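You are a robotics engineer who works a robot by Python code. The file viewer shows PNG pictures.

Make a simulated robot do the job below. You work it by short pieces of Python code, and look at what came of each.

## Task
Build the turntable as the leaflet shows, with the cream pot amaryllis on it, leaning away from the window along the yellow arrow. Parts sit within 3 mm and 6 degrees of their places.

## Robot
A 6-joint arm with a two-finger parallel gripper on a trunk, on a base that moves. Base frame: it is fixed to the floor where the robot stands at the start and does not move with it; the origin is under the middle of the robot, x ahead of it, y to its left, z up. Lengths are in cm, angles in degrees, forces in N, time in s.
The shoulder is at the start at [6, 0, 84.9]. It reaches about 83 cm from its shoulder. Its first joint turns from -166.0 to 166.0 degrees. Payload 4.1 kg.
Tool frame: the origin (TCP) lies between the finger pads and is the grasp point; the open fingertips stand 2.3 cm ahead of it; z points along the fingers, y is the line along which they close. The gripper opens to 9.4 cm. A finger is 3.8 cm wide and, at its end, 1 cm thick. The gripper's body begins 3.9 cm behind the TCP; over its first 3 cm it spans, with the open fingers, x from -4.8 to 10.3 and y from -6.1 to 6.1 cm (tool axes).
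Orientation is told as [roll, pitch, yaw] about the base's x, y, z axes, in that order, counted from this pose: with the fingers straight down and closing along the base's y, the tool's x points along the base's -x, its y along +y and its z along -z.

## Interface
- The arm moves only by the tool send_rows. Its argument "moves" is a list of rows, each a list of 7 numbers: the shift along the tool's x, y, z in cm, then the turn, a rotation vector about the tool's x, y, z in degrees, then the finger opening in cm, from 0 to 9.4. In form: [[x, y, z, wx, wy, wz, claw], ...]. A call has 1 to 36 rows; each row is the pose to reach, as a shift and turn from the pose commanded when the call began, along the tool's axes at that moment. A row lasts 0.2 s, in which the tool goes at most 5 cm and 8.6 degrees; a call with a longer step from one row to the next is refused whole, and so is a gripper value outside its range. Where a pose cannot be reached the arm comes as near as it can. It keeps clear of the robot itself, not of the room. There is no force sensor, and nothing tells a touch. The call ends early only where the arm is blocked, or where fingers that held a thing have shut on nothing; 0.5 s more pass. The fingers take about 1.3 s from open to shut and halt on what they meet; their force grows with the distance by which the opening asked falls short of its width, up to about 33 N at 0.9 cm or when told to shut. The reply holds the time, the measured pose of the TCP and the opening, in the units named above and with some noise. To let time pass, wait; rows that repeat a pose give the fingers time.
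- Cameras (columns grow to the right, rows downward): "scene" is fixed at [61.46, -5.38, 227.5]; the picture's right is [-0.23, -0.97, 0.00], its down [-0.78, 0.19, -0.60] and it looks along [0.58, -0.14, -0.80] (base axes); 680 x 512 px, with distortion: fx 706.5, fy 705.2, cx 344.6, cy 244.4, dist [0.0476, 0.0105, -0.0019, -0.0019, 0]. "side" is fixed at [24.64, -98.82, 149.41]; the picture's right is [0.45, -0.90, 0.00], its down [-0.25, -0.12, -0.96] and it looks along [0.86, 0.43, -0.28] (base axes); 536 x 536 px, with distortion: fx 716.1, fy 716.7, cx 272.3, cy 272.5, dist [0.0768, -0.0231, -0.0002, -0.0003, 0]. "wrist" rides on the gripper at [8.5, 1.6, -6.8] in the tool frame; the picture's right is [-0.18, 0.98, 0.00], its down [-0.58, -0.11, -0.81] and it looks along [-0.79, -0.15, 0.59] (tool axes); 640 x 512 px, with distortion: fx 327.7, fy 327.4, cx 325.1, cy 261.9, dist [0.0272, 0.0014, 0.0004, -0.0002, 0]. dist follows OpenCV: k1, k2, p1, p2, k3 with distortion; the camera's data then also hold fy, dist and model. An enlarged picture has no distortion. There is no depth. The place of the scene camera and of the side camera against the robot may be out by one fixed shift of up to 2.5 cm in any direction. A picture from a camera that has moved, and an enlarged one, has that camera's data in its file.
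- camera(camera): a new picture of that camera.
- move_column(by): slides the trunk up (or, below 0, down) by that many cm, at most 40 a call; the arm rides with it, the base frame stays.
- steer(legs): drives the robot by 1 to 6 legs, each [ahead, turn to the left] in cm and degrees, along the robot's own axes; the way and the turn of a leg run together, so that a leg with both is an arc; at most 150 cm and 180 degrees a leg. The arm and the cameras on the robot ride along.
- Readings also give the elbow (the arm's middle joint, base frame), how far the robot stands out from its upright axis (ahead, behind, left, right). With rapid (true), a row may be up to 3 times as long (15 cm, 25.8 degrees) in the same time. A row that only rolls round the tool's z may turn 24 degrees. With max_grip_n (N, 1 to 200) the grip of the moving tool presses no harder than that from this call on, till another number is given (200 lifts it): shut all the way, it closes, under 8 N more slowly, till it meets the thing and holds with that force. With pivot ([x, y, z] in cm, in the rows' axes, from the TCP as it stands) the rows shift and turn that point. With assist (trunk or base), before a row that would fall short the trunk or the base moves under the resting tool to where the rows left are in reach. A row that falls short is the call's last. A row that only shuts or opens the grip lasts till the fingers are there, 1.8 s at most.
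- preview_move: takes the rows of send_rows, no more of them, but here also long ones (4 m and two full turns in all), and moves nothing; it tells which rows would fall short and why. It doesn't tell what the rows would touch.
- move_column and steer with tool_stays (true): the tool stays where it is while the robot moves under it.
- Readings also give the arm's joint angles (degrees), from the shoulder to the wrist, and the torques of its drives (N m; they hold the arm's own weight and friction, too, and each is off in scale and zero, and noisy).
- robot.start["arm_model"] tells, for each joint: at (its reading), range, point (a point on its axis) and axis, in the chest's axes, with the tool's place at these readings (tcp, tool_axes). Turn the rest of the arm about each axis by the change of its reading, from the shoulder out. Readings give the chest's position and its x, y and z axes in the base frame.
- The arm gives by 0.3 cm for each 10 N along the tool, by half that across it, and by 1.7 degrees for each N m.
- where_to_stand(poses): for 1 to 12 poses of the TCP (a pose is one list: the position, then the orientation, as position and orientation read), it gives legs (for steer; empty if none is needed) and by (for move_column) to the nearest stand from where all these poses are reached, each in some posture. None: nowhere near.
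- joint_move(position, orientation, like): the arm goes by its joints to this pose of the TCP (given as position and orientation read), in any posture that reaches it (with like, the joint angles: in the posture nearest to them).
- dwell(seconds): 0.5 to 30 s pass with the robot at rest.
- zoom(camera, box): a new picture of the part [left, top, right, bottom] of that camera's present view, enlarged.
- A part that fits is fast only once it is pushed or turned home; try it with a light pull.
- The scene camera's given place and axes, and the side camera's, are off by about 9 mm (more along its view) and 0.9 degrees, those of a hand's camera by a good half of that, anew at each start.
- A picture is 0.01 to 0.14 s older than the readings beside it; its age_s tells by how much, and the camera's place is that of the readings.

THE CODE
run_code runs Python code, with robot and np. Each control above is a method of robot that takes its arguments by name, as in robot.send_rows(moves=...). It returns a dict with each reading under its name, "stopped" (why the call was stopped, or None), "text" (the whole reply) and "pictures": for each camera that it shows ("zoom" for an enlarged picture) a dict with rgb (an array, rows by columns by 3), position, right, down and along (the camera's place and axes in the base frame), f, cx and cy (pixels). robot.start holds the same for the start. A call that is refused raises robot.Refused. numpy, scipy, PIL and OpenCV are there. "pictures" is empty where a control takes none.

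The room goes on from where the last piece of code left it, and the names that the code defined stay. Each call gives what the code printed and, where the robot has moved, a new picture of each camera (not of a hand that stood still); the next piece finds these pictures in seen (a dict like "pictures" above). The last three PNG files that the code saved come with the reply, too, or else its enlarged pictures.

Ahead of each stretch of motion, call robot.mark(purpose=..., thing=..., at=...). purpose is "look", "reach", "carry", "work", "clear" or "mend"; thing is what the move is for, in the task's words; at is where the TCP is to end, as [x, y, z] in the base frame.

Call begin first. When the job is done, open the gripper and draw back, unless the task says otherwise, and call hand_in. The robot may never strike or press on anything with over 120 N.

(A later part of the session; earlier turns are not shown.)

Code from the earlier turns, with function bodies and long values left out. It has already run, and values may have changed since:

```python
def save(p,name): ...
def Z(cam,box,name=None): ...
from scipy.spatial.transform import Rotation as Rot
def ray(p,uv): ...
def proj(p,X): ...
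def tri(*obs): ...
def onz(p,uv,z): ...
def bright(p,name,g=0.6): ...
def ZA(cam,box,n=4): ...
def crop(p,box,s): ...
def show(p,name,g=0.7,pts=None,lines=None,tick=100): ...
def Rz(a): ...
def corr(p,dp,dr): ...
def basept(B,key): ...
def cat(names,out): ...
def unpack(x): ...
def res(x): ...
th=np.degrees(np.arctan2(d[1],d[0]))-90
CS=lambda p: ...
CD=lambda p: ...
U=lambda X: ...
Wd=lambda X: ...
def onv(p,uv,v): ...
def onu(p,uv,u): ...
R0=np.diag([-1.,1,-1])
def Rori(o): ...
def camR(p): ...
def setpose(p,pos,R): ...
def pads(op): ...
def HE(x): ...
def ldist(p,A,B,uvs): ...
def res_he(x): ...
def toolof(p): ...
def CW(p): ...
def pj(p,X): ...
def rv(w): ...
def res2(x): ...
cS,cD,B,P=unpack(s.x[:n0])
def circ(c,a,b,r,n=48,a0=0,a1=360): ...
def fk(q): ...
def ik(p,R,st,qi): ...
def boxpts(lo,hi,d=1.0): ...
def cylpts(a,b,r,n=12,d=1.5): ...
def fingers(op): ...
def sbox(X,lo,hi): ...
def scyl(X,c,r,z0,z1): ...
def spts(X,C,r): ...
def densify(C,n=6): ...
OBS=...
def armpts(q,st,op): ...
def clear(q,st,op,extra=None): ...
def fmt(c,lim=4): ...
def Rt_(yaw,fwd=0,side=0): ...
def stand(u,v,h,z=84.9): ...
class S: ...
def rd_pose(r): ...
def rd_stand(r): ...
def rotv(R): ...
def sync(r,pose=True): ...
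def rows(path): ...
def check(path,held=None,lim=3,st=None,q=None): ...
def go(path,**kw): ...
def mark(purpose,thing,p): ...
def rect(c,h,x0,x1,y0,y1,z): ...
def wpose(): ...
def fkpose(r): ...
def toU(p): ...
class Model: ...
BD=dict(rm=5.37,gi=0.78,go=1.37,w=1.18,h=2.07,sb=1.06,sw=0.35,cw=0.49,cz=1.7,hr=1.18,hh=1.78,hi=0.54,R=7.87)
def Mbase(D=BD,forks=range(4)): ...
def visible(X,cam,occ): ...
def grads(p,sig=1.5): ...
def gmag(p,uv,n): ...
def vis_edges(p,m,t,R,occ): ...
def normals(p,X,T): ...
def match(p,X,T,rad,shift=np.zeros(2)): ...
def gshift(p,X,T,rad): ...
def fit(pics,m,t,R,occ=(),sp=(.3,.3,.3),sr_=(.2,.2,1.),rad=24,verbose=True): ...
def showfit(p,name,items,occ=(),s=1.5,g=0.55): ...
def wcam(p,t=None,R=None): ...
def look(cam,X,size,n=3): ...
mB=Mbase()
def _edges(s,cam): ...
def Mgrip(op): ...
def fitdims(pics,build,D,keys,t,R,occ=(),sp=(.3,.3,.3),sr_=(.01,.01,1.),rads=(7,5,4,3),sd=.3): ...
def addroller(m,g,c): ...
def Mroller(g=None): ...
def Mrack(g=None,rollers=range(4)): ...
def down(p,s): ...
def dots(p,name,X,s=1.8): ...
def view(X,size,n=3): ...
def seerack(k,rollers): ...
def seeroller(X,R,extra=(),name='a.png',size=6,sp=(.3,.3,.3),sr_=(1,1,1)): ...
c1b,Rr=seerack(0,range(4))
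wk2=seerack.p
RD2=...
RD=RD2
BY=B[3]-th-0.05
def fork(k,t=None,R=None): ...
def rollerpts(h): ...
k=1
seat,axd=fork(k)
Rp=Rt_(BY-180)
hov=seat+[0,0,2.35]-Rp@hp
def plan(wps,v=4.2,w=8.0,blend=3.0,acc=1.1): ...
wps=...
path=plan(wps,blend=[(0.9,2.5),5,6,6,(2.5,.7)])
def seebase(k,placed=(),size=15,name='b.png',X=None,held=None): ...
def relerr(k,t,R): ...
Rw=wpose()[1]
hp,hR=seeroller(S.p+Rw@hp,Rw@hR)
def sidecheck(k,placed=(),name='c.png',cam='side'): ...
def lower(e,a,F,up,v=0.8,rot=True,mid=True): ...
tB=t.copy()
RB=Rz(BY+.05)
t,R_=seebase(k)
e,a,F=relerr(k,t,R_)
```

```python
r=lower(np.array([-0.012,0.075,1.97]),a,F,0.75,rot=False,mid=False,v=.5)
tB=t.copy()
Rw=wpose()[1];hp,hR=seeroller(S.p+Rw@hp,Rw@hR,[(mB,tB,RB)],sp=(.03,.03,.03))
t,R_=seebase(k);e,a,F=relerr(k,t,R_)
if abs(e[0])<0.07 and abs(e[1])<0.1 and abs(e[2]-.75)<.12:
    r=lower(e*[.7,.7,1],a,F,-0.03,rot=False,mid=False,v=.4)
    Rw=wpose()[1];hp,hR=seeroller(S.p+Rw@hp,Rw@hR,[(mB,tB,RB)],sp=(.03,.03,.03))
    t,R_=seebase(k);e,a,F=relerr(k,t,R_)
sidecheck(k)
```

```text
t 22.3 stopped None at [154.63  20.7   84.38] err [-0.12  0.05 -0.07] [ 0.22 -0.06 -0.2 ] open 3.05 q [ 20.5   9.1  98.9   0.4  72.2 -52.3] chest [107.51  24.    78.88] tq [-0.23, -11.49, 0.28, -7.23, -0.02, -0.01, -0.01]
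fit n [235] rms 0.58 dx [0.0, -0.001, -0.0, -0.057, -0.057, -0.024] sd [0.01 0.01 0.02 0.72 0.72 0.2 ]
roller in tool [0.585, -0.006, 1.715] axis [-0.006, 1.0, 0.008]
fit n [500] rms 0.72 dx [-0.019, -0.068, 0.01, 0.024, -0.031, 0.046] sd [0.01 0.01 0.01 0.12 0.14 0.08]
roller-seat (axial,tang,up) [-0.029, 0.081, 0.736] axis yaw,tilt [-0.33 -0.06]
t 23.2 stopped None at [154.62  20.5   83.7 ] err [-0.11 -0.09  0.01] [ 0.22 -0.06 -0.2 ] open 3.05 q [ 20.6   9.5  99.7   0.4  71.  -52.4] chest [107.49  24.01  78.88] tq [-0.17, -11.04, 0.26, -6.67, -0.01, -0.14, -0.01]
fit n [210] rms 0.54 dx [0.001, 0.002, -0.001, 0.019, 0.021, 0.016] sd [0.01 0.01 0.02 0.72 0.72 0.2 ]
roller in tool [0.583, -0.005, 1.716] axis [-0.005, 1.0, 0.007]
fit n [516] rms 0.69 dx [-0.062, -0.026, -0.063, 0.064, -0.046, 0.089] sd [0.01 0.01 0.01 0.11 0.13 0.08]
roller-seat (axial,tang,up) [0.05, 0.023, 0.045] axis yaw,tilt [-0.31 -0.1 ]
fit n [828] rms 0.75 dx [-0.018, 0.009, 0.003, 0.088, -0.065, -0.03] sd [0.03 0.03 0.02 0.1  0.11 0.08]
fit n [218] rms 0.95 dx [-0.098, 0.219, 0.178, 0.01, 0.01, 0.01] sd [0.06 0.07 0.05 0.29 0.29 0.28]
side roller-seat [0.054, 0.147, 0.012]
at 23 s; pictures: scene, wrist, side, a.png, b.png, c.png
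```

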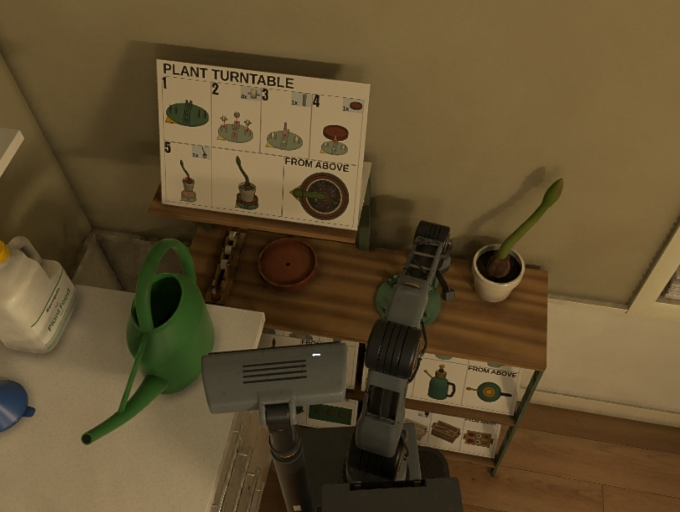

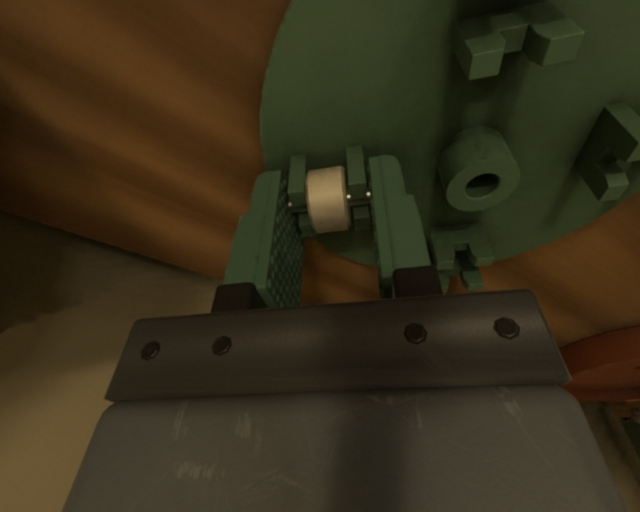

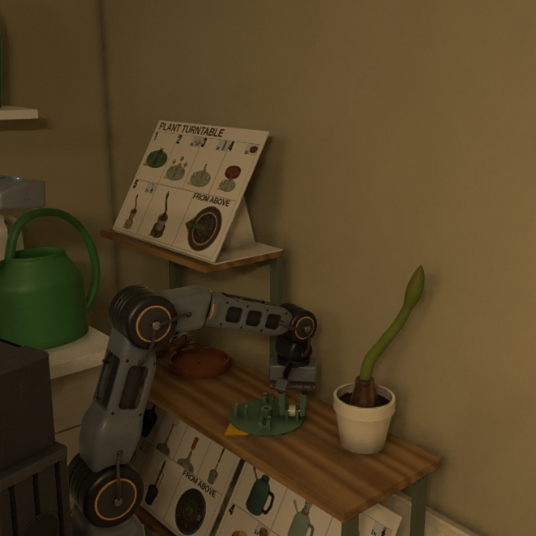

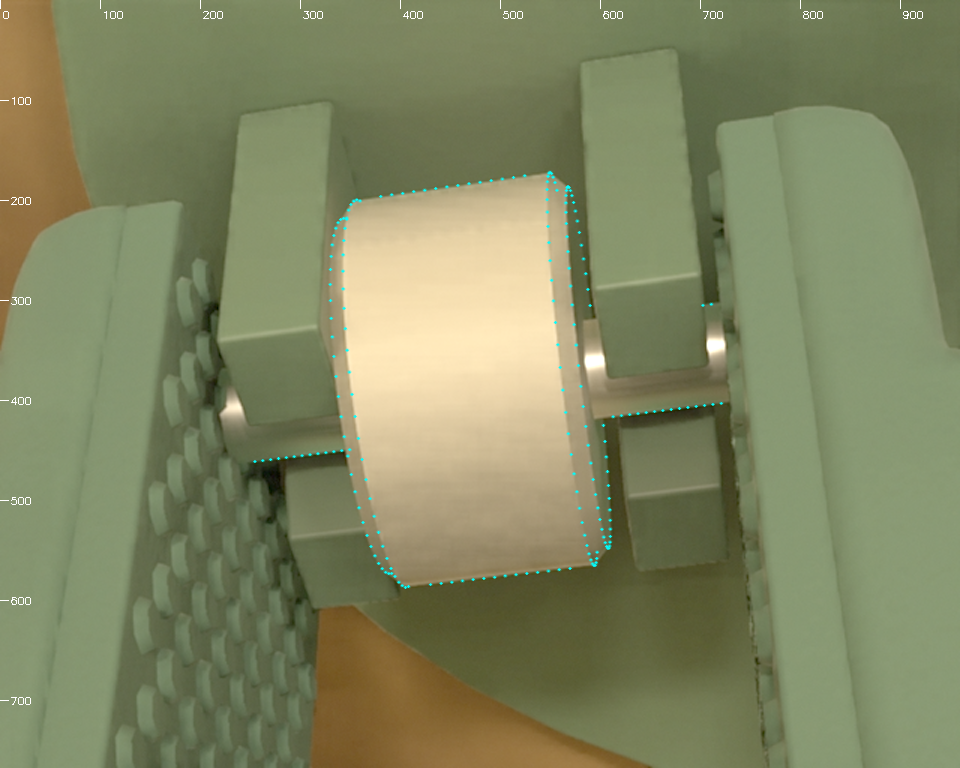

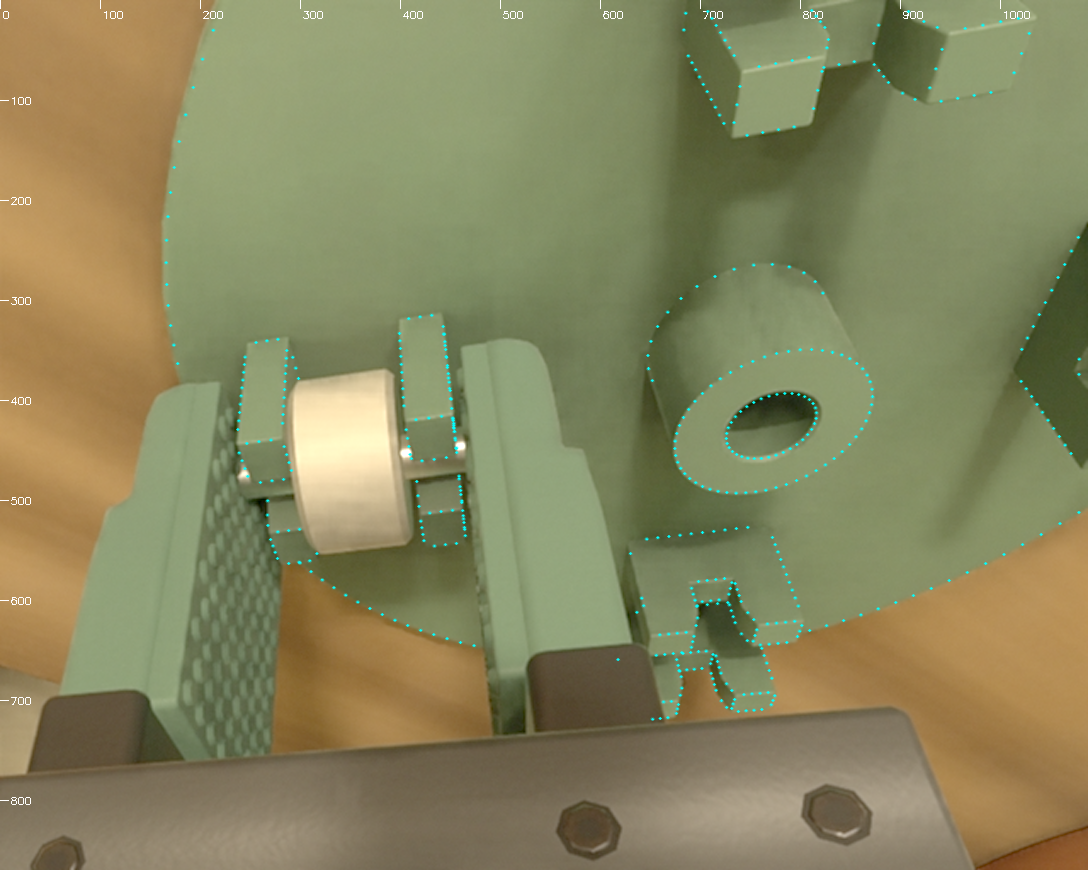

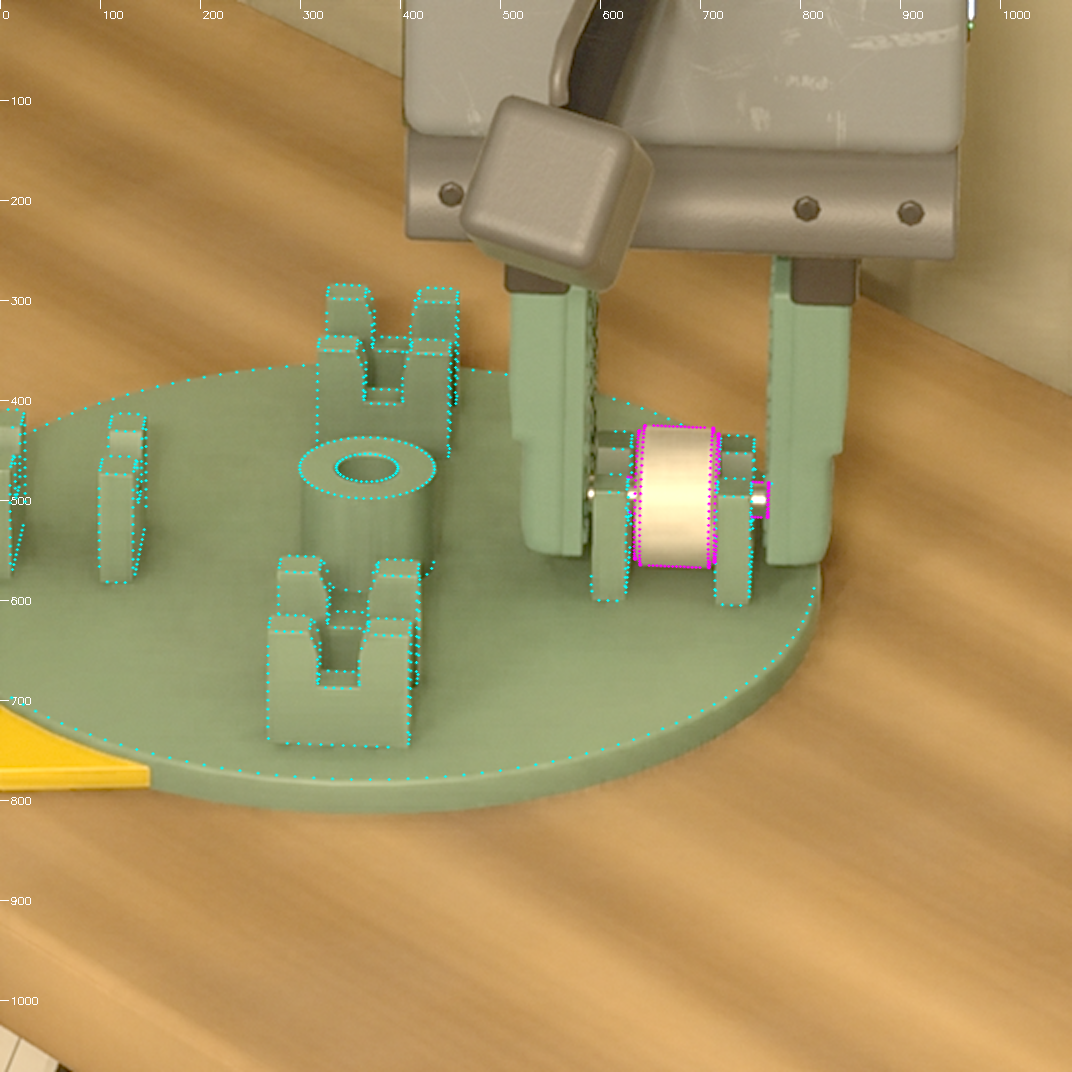

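```python
tB=t.copy();tK=np.array([147.40,70.71,81.87]);KY=2.2;RK=Rz(KY);ROL=[tK+RK@[j*RD['sp'],0,0] for j in range(4)]
PLACED=[1];LEFT=[1,2,3]
def rollers_sdf(X):
    C=[fork(j)[0] for j in PLACED]+[ROL[j] for j in LEFT]
    return spts(X,np.array(C),1.3)
OBS['rollers']=rollers_sdf
def to_rack(j,tilt,xo,up=3.2):
    R=Rt_(KY,tilt);g=ROL[j]-R@[xo,0,1.7];pre=g+[0,0,2.55]
    y0=rotv(S.R@R0)[2]
    wps=[(S.p+[0,0,up],S.R,4.3,1.6),([min(S.p[0],148),35,86.7],Rt_(y0*.6,2),4.5),([146.2,50,86.3],Rt_(max(y0*.25,0),2),4.6),((pre+[146.2,50,86.3])/2+[0,1,0],Rt_(KY+2,tilt*.6+1),4.6),(pre,R,4.6)]
    return plan(wps,blend=[(1,2.5),6,6,5]),g,R
path,g,Rg=to_rack(1,4,0.2)
path=[(p,R,max(o,4.3)) for p,R,o in path];m=check(path)
mark('clear','first roller',S.p);r=go([(S.p,S.R,4.3)])
Rw=wpose()[1];hp,hR=seeroller(S.p+Rw@hp,Rw@hR,[(mB,tB,RB)],sp=(.05,.05,.05));t,R_=seebase(k);e,a,F=relerr(k,t,R_)
path,g,Rg=to_rack(1,4,0.2);m=check(path);pv=robot.preview_move(moves=rows(path))['text'];print(pv)
if abs(e[2])<.12 and m['upper'][0]>1.2 and m['counter'][0]>1.2 and m['saucer'][0]>0.6 and pv.startswith('every'):
    mark('reach','second roller',g);r=go(path)
    c1,Rr=seerack(1,LEFT);print(c1,rotv(Rr))
```

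```text
19 rows; ikerr 0.0 qmin [-37.  -2.  37.  -3.  72. -52.] qmax [ 20.  48. 108.   1.  93.  48.] upper/fore@12:1.6 shelf/fing@0:1.9 counter/cam@12:1.8 saucer/fing@14:0.9 rack/fing@18:2.8 base/fing@0:1.1 rollers/fing@16:0.7
t 24.2 stopped None at [154.62  20.5   83.68] err [-0.11 -0.09 -0.01] [ 0.22 -0.06 -0.2 ] open 4.26 q [ 20.6   9.5  99.7   0.4  71.  -52.4] chest [107.49  24.01  78.88] tq [-0.5, -11.66, -0.01, -7.36, -0.03, -0.05, -0.06]
fit n [247] rms 0.56 dx [-0.004, -0.0, -0.012, 0.044, 0.046, 0.053] sd [0.01 0.01 0.02 0.72 0.72 0.19]
roller in tool [0.586, -0.003, 1.729] axis [-0.004, 1.0, 0.006]
fit n [481] rms 0.72 dx [0.003, -0.003, 0.026, 0.054, -0.031, 0.106] sd [0.01 0.01 0.01 0.12 0.13 0.08]
roller-seat (axial,tang,up) [0.043, 0.019, 0.007] axis yaw,tilt [-0.27 -0.15]
19 rows; ikerr 0.0 qmin [-37.  -2.  37.  -3.  72. -52.] qmax [ 20.  48. 108.   1.  93.  48.] upper/fore@12:1.6 shelf/fing@0:1.9 counter/cam@12:1.8 saucer/fing@14:0.9 rack/fing@18:2.8 base/fing@0:1.1 rollers/fing@16:0.8
every row is in reach
t 28.4 stopped None at [151.7   70.87  86.34] err [-0.26 -0.02  0.21] [ 0.11 -0.2   0.21] open 4.56 q [-36.9  47.7  36.9  -2.9  92.5  48. ] chest [107.5   24.02  78.88] tq [0.17, -19.32, -0.04, -6.83, 0.03, -0.21, -0.09]
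fit n [725] rms 0.61 dx [0.135, -0.049, -0.05, 0.07, 0.083, -0.026] sd [0.02 0.01 0.03 0.16 0.14 0.06]
tool rot err [ 0.37 -0.14  0.17] campos err [0.01 0.11 0.16]
[152.01  70.83  81.81] [0.07 0.08 2.17]
at 28 s; pictures: scene, wrist, side, b.png, a.png
```

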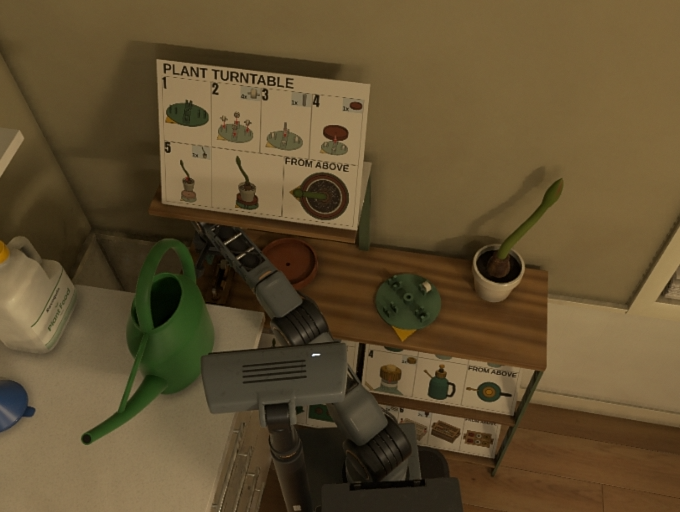

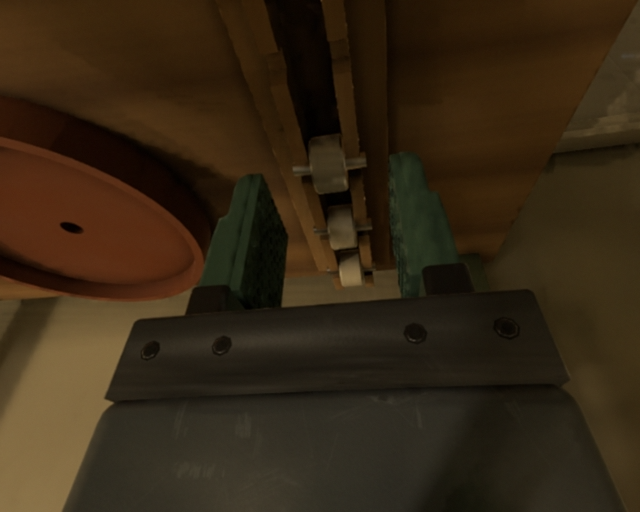

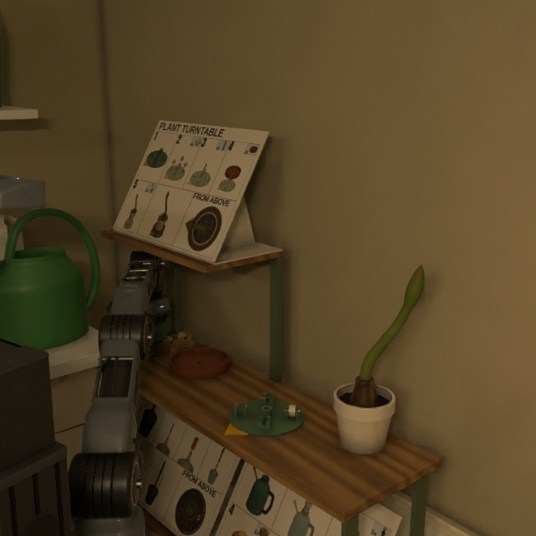

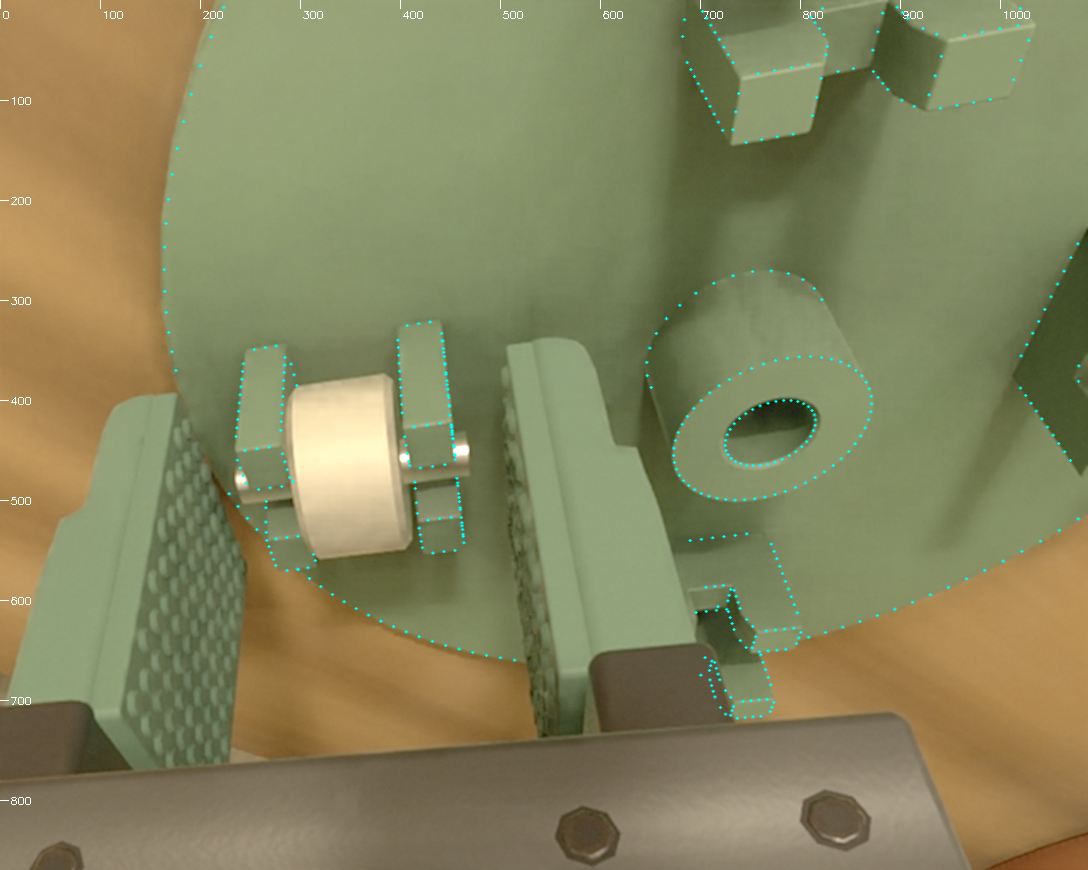

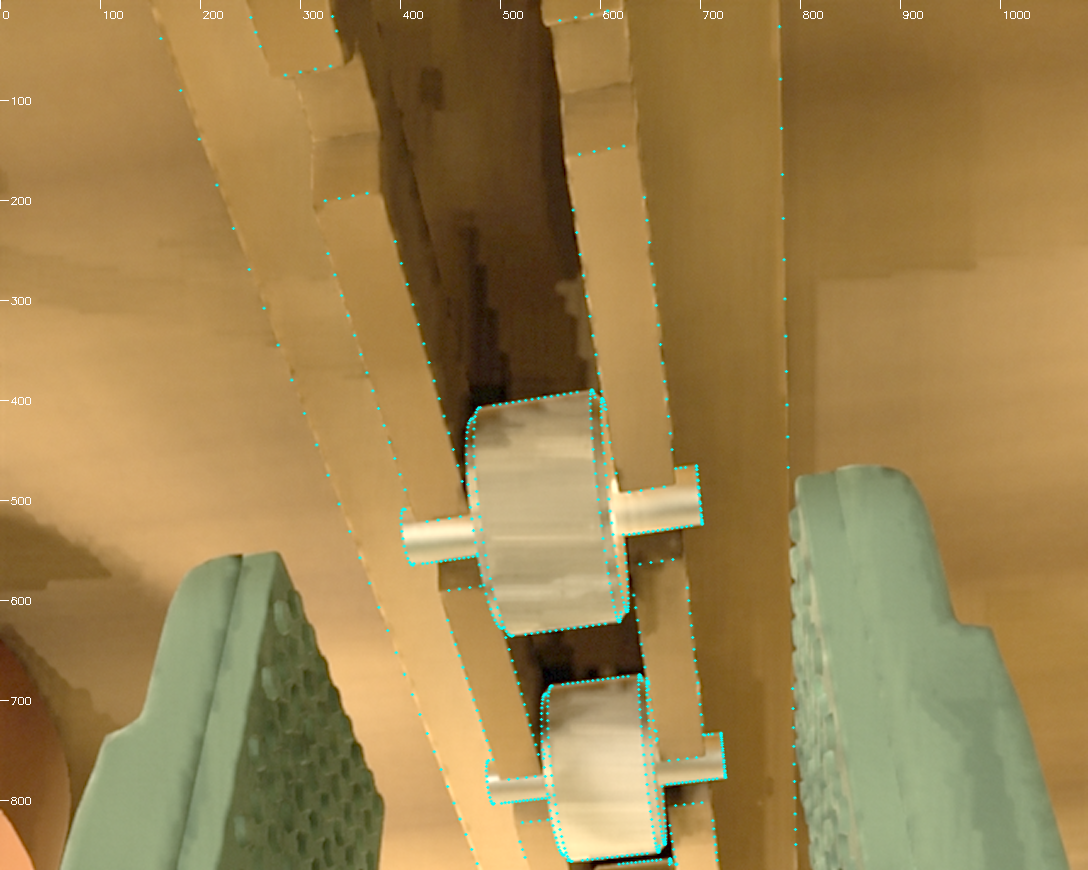

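```python
def pick(j,c1,xo):
    global hp,hR
    g=c1+[0,0,0.02]-S.R@[xo,0,1.7];go(plan([(g,S.R,4.2)],v=1.3))
    c,Rr=seerack(j,LEFT);Rw=wpose()[1];h=Rw.T@(c-S.p);print('in tool',h,Rw.T@Rr[:,1]*57.3)
    assert abs(h[1])<0.1 and abs(h[2]-1.7)<0.2
    r=go([(S.p,S.R,0.0)],max_grip_n=9);assert 2.95<r['opening']<3.25
    hp,hR=seeroller(c,Rr,[(Mrack(RD,[]),c,Rr)]);LEFT.remove(j)
def to_base(k,up=2.3,zt=86.5):
    seat,_=fork(k);yaw=BY-180 if k%2 else BY-270;Rp=Rt_(yaw);hov=seat+[0,0,up]-Rp@hp
    tilt=np.degrees(np.arcsin(S.R[0,2]));top=np.r_[S.p[:2],zt];mid=np.array([146.0,50,zt])
    wps=[(top,S.R,0,1.3),((top+mid)/2+[0,1,0],Rt_(7,tilt*.6+1),0),(mid,Rt_(15 if yaw>0 else 3,2),0),([min(147.5,hov[0]+.3),37,zt+.2],Rt_(yaw*(.75 if yaw>0 else .45),1),0),(hov+[0,0,1.0],Rp,0),(hov,Rp,0,1.2)]
    return plan(wps,blend=[(0.9,2.5),5,6,6,(2.5,.7)]),seat-Rp@hp
pick(1,c1,0.2)
k=0;path,g=to_base(k);m=check(path,rollerpts(hp));pv=robot.preview_move(moves=rows(path))['text'];print(pv)
def okpath(m,pv): return m['upper'][0]>1.2 and m['counter'][0]>1.2 and m['saucer'][0]>0.5 and m['pin'][0]>1.2 and m['can'][0]>1.5 and m['rollers'][0]>0.5 and pv.startswith('every')
def measure(k):
    global hp,hR,tB
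    Rw=wpose()[1];hp,hR=seeroller(S.p+Rw@hp,Rw@hR,[(mB,tB,RB)],sp=(.05,.05,.05));t,R_=seebase(k,PLACED);tB=t.copy();return relerr(k,t,R_)
assert okpath(m,pv)
mark('carry','second roller',g);r=go(path);e,a,F=measure(k)
p=look('side',fork(k)[0]+[0,0,1.5],15);Rw=wpose()[1]
show(crop(p,[0,0,536,536],2),'c.png',.55,lines=[l@Rw.T+S.p+(U(B[:3])-tB) for l in pads(3.05)])
```

```text
t 29.5 stopped None at [151.93  70.78  83.61] err [-0.16 -0.05  0.07] [ 0.11 -0.2   0.21] open 4.3 q [-36.7  46.1  44.2  -2.9  86.8  48.1] chest [107.5   24.02  78.88] tq [-0.31, -19.87, 0.28, -7.41, -0.05, -0.1, -0.04]
fit n [822] rms 0.6 dx [0.096, 0.023, -0.014, -0.001, 0.082, -0.022] sd [0.02 0.01 0.03 0.17 0.12 0.05]
tool rot err [ 0.31 -0.12  0.22] campos err [0.08 0.22 0.14]
in tool [0.24 0.07 1.68] [-0.22 57.3   0.32]
t 31.2 stopped None at [152.07  70.75  83.77] err [-0.03 -0.08  0.23] [ 0.2   0.01 -0.08] open 3.1 q [-36.6  46.3  43.8  -2.9  87.   48.3] chest [107.49  24.02  78.88] tq [-0.17, -19.64, -0.06, -7.2, -0.05, -0.12, -0.04]
fit n [209] rms 0.54 dx [-0.07, -0.07, -0.002, 0.161, 0.007, -0.001] sd [0.02 0.   0.02 0.21 1.   0.21]
roller in tool [0.31, -0.001, 1.678] axis [0.001, 1.0, 0.002]
19 rows; ikerr 0.0 qmin [-37.  -6.  39.  -3.  72.  35.] qmax [ 23.  48. 113.  -0.  92.  48.] upper/fore@6:1.4 shelf/held@0:1.1 counter/cam@7:1.9 saucer/held@6:0.7 rack/held@0:0.3 base/held@18:2.2 rollers/fing@0:0.9
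every row is in reach
t 35.5 stopped None at [146.72  19.86  85.87] err [-0.15 -0.09 -0.04] [ 0.21 -0.21 -0.07] open 3.1 q [ 23.2  -5.5 113.2   0.3  72.1  35.2] chest [107.49  24.01  78.88] tq [-0.59, -8.04, -0.01, -6.45, -0.06, -0.12, 0.03]
fit n [234] rms 0.61 dx [0.009, -0.016, -0.02, -0.133, 0.134, -0.153] sd [0.01 0.02 0.02 0.72 0.72 0.19]
roller in tool [0.293, -0.006, 1.698] axis [-0.002, 1.0, 0.005]
fit n [489] rms 0.67 dx [0.043, -0.097, 0.119, -0.084, -0.155, 0.046] sd [0.01 0.01 0.01 0.15 0.12 0.08]
roller-seat (axial,tang,up) [-0.049, -0.074, 2.165] axis yaw,tilt [-0.09 -0.07]
at 35 s; pictures: scene, wrist, side, a.png, b.png, c.png
```

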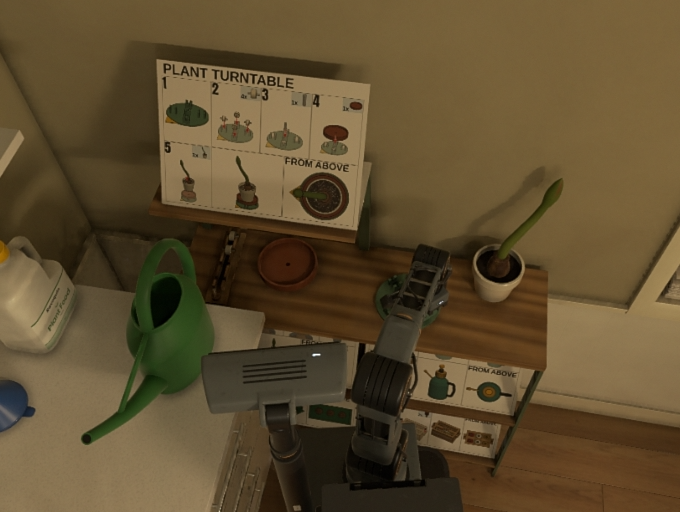

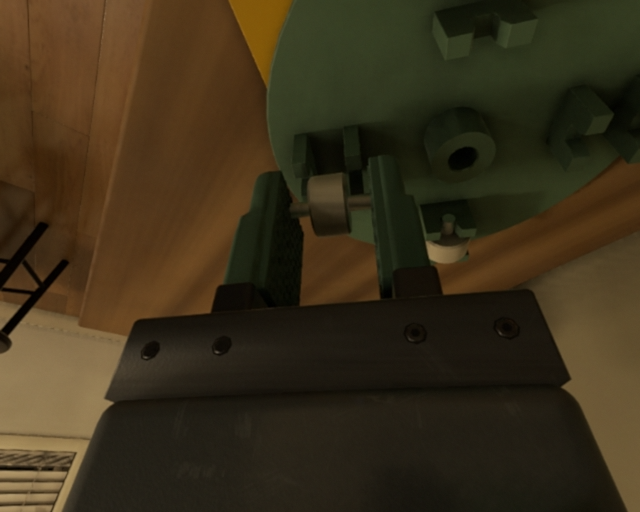

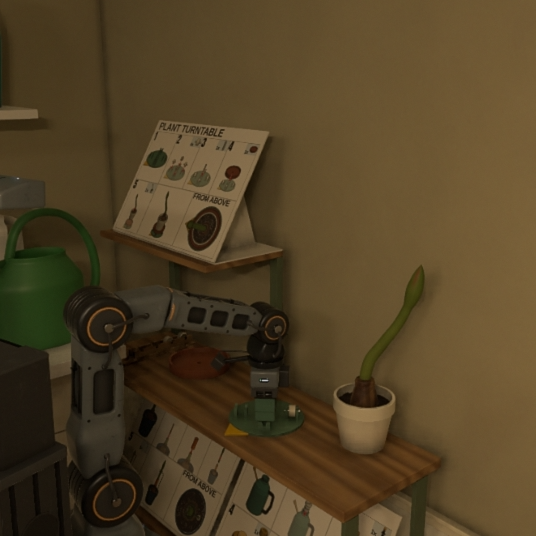

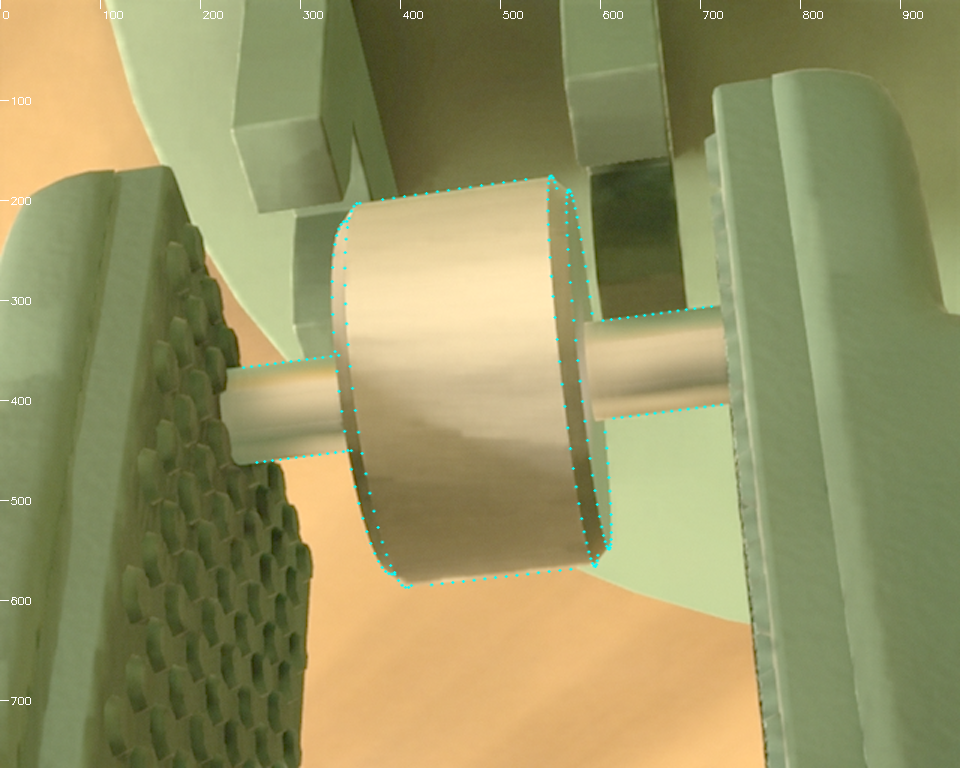

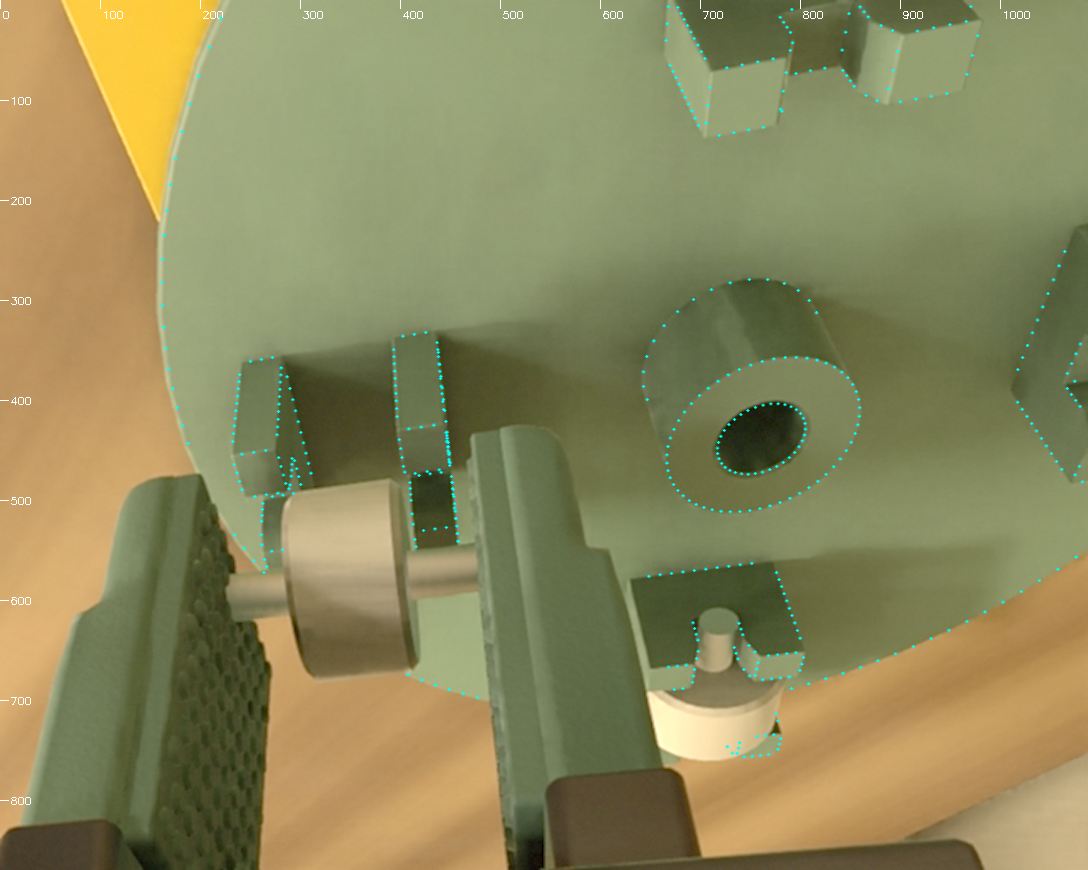

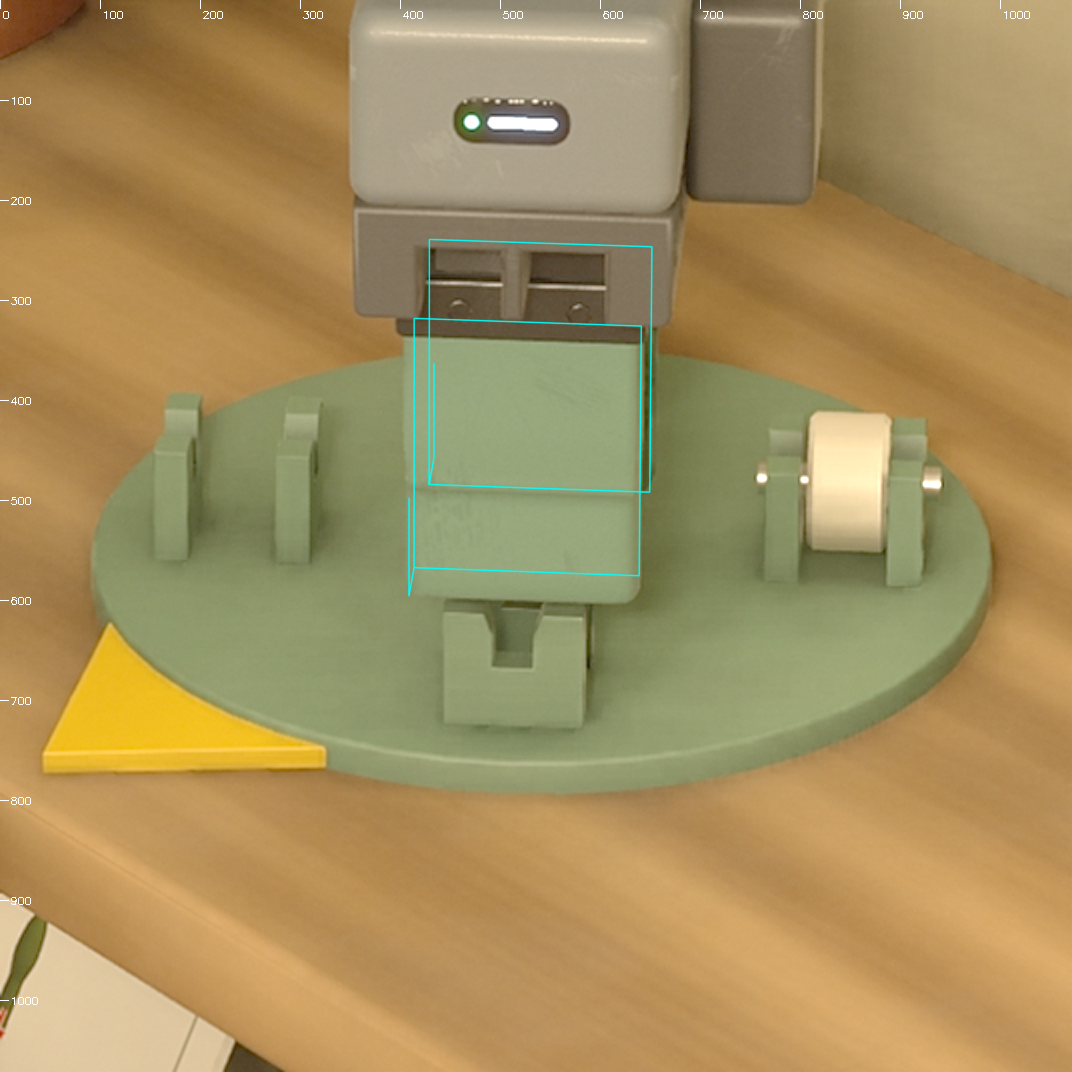

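```python
def seat_roller(k,e,a,F,name):
    if abs(e[0])>0.1:
        lower(e*[.9,.8,1],a,F,1.93,rot=False);e,a,F=measure(k);assert abs(e[0])<0.12
    lower(e*[.9,.8,1],a,F,0.85,rot=False,v=.55);e,a,F=measure(k)
    assert abs(e[0])<0.1 and abs(e[1])<0.13 and abs(e[2]-.85)<.15
    lower(e*[.6,.7,1],a,F,-0.04,rot=False,mid=False,v=.45);e,a,F=measure(k)
    assert e[2]<0.12
    mark('clear',name,S.p);go([(S.p,S.R,4.3)]);e,a,F=measure(k);assert abs(e[2])<.1
    PLACED.append(k)
seat_roller(0,e,a,F,'second roller')
path,g,Rg=to_rack(2,15,0.3);m=check(path);pv=robot.preview_move(moves=rows(path))['text'];print(pv)
assert okpath(m,pv)
mark('reach','third roller',g);r=go(path);c1,Rr=seerack(2,LEFT);print(c1,rotv(Rr))
```

```text
t 36.7 stopped None at [146.8   19.63  84.57] err [-0.1  -0.24 -0.02] [ 0.14 -0.28 -0.07] open 3.1 q [ 23.4  -4.9 114.7   0.3  69.9  34.9] chest [107.49  24.01  78.88] tq [0.07, -7.54, 0.23, -7.21, 0.0, -0.12, -0.03]
fit n [234] rms 0.7 dx [0.005, -0.007, -0.01, 0.001, -0.0, 0.024] sd [0.01 0.02 0.02 0.72 0.72 0.2 ]
roller in tool [0.284, -0.008, 1.708] axis [-0.001, 1.0, 0.005]
fit n [444] rms 0.67 dx [-0.021, 0.062, -0.089, -0.107, -0.168, -0.002] sd [0.01 0.01 0.01 0.15 0.11 0.09]
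roller-seat (axial,tang,up) [0.027, 0.06, 0.928] axis yaw,tilt [-0.07 -0.06]
t 37.8 stopped None at [146.83  19.91  83.72] err [-0.05  0.    0.1 ] [ 0.21 -0.35  0.03] open 3.1 q [ 23.3  -4.5 115.9   0.2  68.3  35. ] chest [107.48  24.    78.88] tq [-0.87, -6.82, -0.05, -5.99, 0.04, -0.08, -0.01]
fit n [205] rms 0.69 dx [-0.001, 0.001, 0.004, -0.012, 0.021, -0.022] sd [0.01 0.02 0.02 0.72 0.73 0.22]
roller in tool [0.286, -0.008, 1.704] axis [-0.002, 1.0, 0.006]
fit n [466] rms 0.71 dx [-0.019, -0.002, -0.056, -0.109, -0.057, -0.032] sd [0.01 0.01 0.01 0.14 0.11 0.09]
roller-seat (axial,tang,up) [-0.002, 0.03, 0.013] axis yaw,tilt [-0.08 -0.12]
t 38.6 stopped None at [146.74  19.84  83.56] err [-0.14 -0.07 -0.06] [ 0.14 -0.14  0.13] open 4.3 q [ 23.3  -4.4 116.    0.2  68.1  35. ] chest [107.49  24.01  78.87] tq [-0.26, -7.67, 0.05, -7.05, 0.06, -0.02, -0.04]
fit n [240] rms 0.77 dx [0.016, -0.016, 0.104, 0.011, -0.006, 0.046] sd [0.01 0.01 0.02 0.72 0.73 0.2 ]
roller in tool [0.263, -0.007, 1.6] axis [-0.001, 1.0, 0.005]
fit n [449] rms 0.68 dx [0.003, -0.003, 0.129, -0.161, -0.157, 0.016] sd [0.01 0.01 0.01 0.14 0.11 0.09]
roller-seat (axial,tang,up) [-0.003, 0.048, -0.01] axis yaw,tilt [-0.02 -0.11]
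19 rows; ikerr 0.0 qmin [-36.  -7.  34. -11.  69.  35.] qmax [ 23.  50. 115.  -0.  86.  48.] upper/fore@12:1.5 shelf/fing@0:1.8 counter/cam@11:1.6 saucer/fing@14:0.7 rack/fing@18:2.6 base/fing@0:1.0 rollers/fing@0:0.9
every row is in reach
t 43.0 stopped None at [156.32  70.83  86.27] err [ 0.12 -0.22  0.13] [ 0.2  -0.09  0.15] open 4.59 q [-36.   50.   33.8 -11.   85.9  47.2] chest [107.49  24.01  78.88] tq [-0.15, -20.49, -0.09, -7.02, -0.19, -0.36, -0.04]
fit n [730] rms 0.65 dx [-0.022, 0.046, 0.008, 0.033, 0.133, 0.079] sd [0.02 0.01 0.04 0.16 0.12 0.06]
tool rot err [ 0.2  -0.08  0.14] campos err [0.14 0.01 0.2 ]
[156.34  71.11  81.86] [0.04 0.13 2.28]
at 43 s; pictures: scene, wrist, side, b.png, a.png
```

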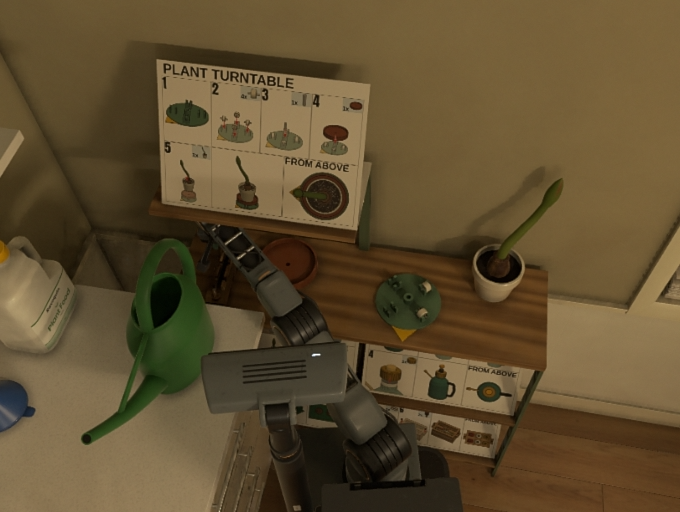

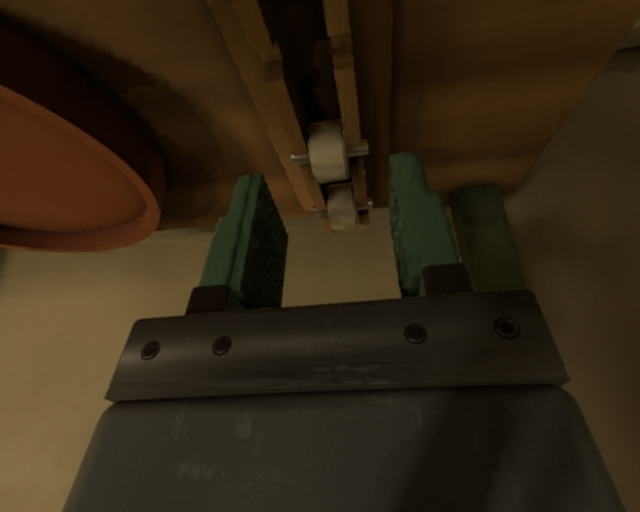

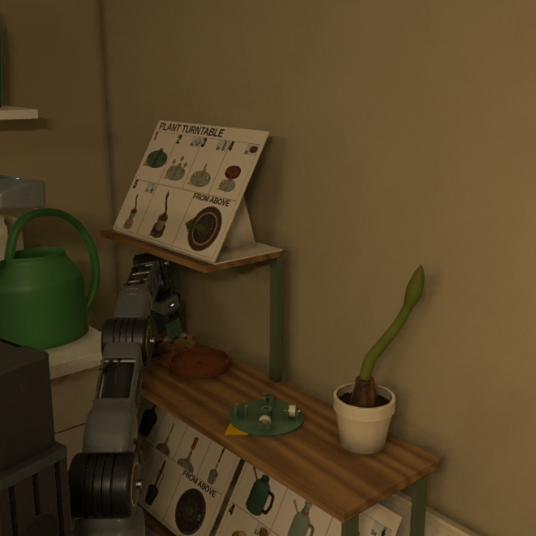

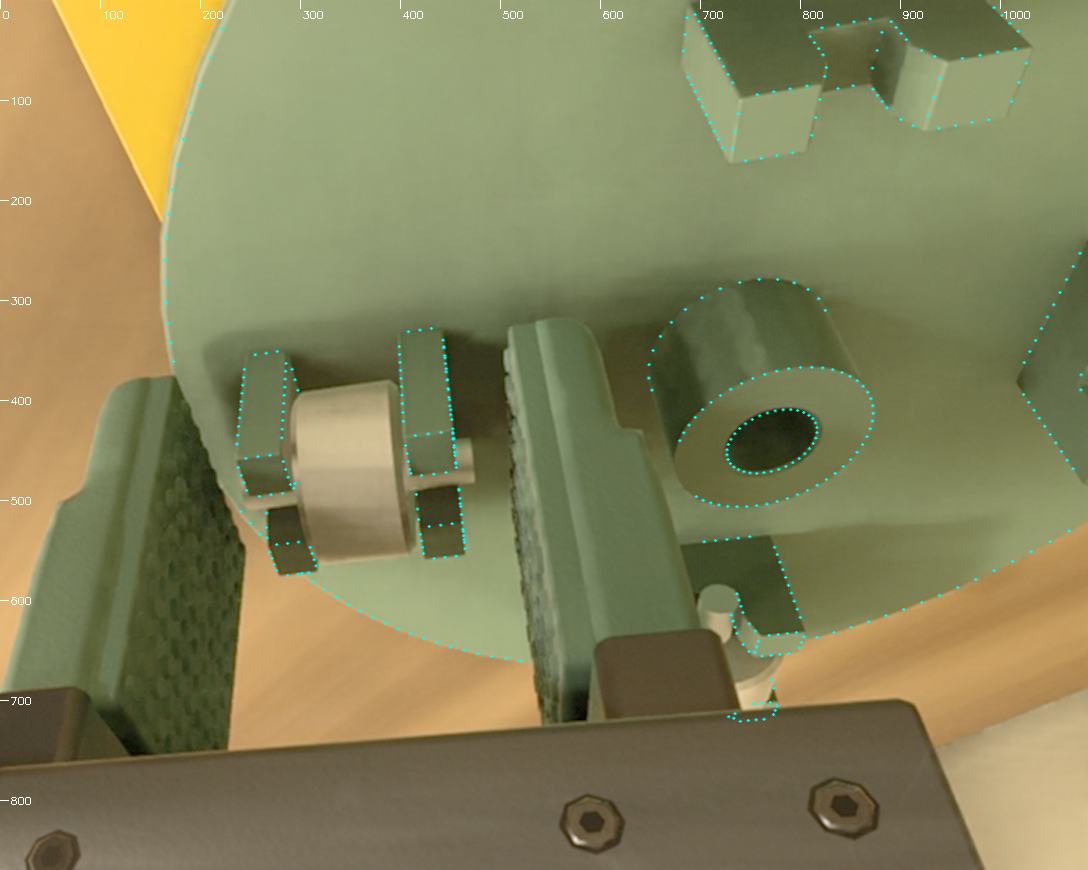

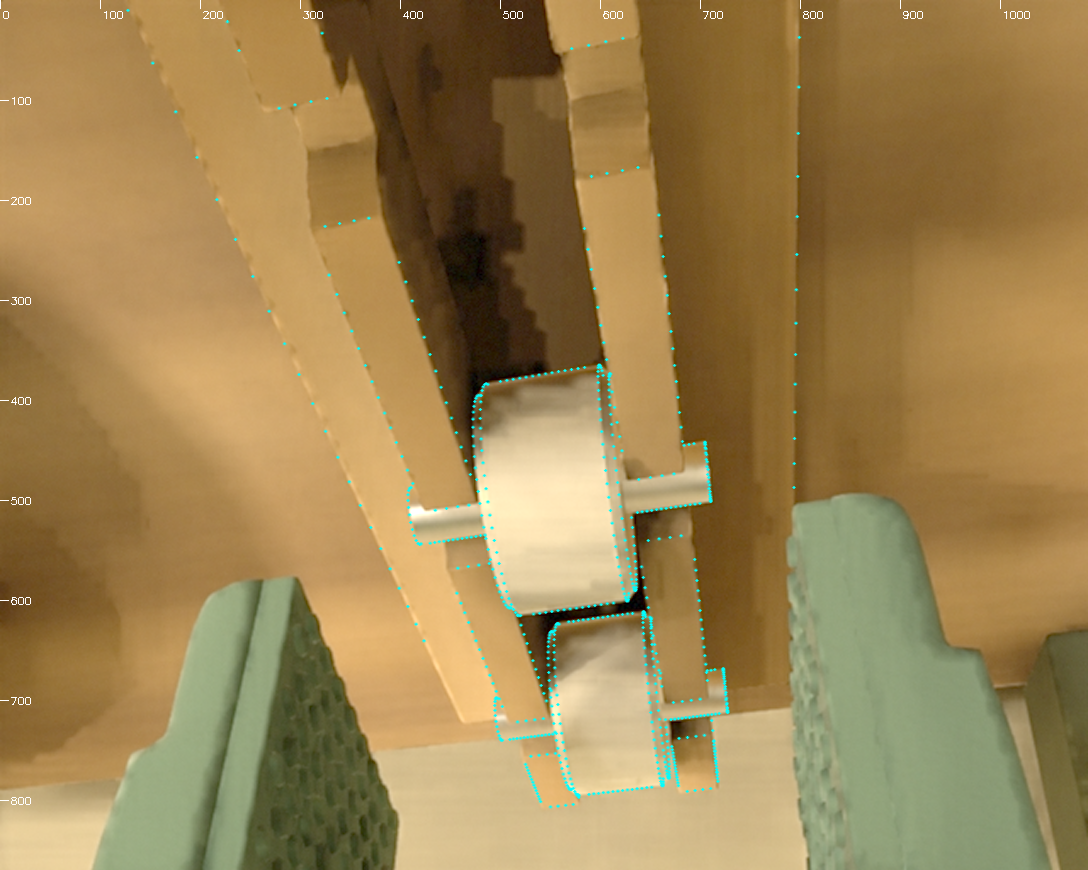

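```python
pick(2,c1+[0,.02,0],0.3)
tB=np.array([150.47,23.93,80.6])
k=2;path,g=to_base(k);m=check(path,rollerpts(hp));pv=robot.preview_move(moves=rows(path))['text'];print(pv)
assert okpath(m,pv)
mark('carry','third roller',g);r=go(path);e,a,F=measure(k)
```

```text
t 44.1 stopped None at [156.31  71.16  83.71] err [0.12 0.03 0.11] [ 0.2  -0.09  0.15] open 4.27 q [-36.2  48.6  40.7 -11.2  80.5  48.4] chest [107.5   24.02  78.88] tq [0.03, -20.5, 0.09, -7.37, -0.18, -0.29, -0.09]
fit n [657] rms 0.65 dx [-0.008, -0.082, 0.028, 0.094, 0.035, 0.173] sd [0.03 0.01 0.03 0.17 0.11 0.06]
tool rot err [ 0.18 -0.05  0.18] campos err [0.15 0.09 0.04]
in tool [ 0.29 -0.14  1.69] [ 0.02 57.3   0.08]
Traceback (most recent call last):
  File "code38", line 2, in <module>
    pick(2,c1+[0,.02,0],0.3)
    ~~~~^^^^^^^^^^^^^^^^^^^^
  File "code36", line 6, in pick
    assert abs(h[1])<0.1 and abs(h[2]-1.7)<0.2
           ^^^^^^^^^^^^^^^^^^^^^^^^^^^^^^^^^^^
AssertionError
at 44 s; pictures: scene, wrist, side, a.png
```

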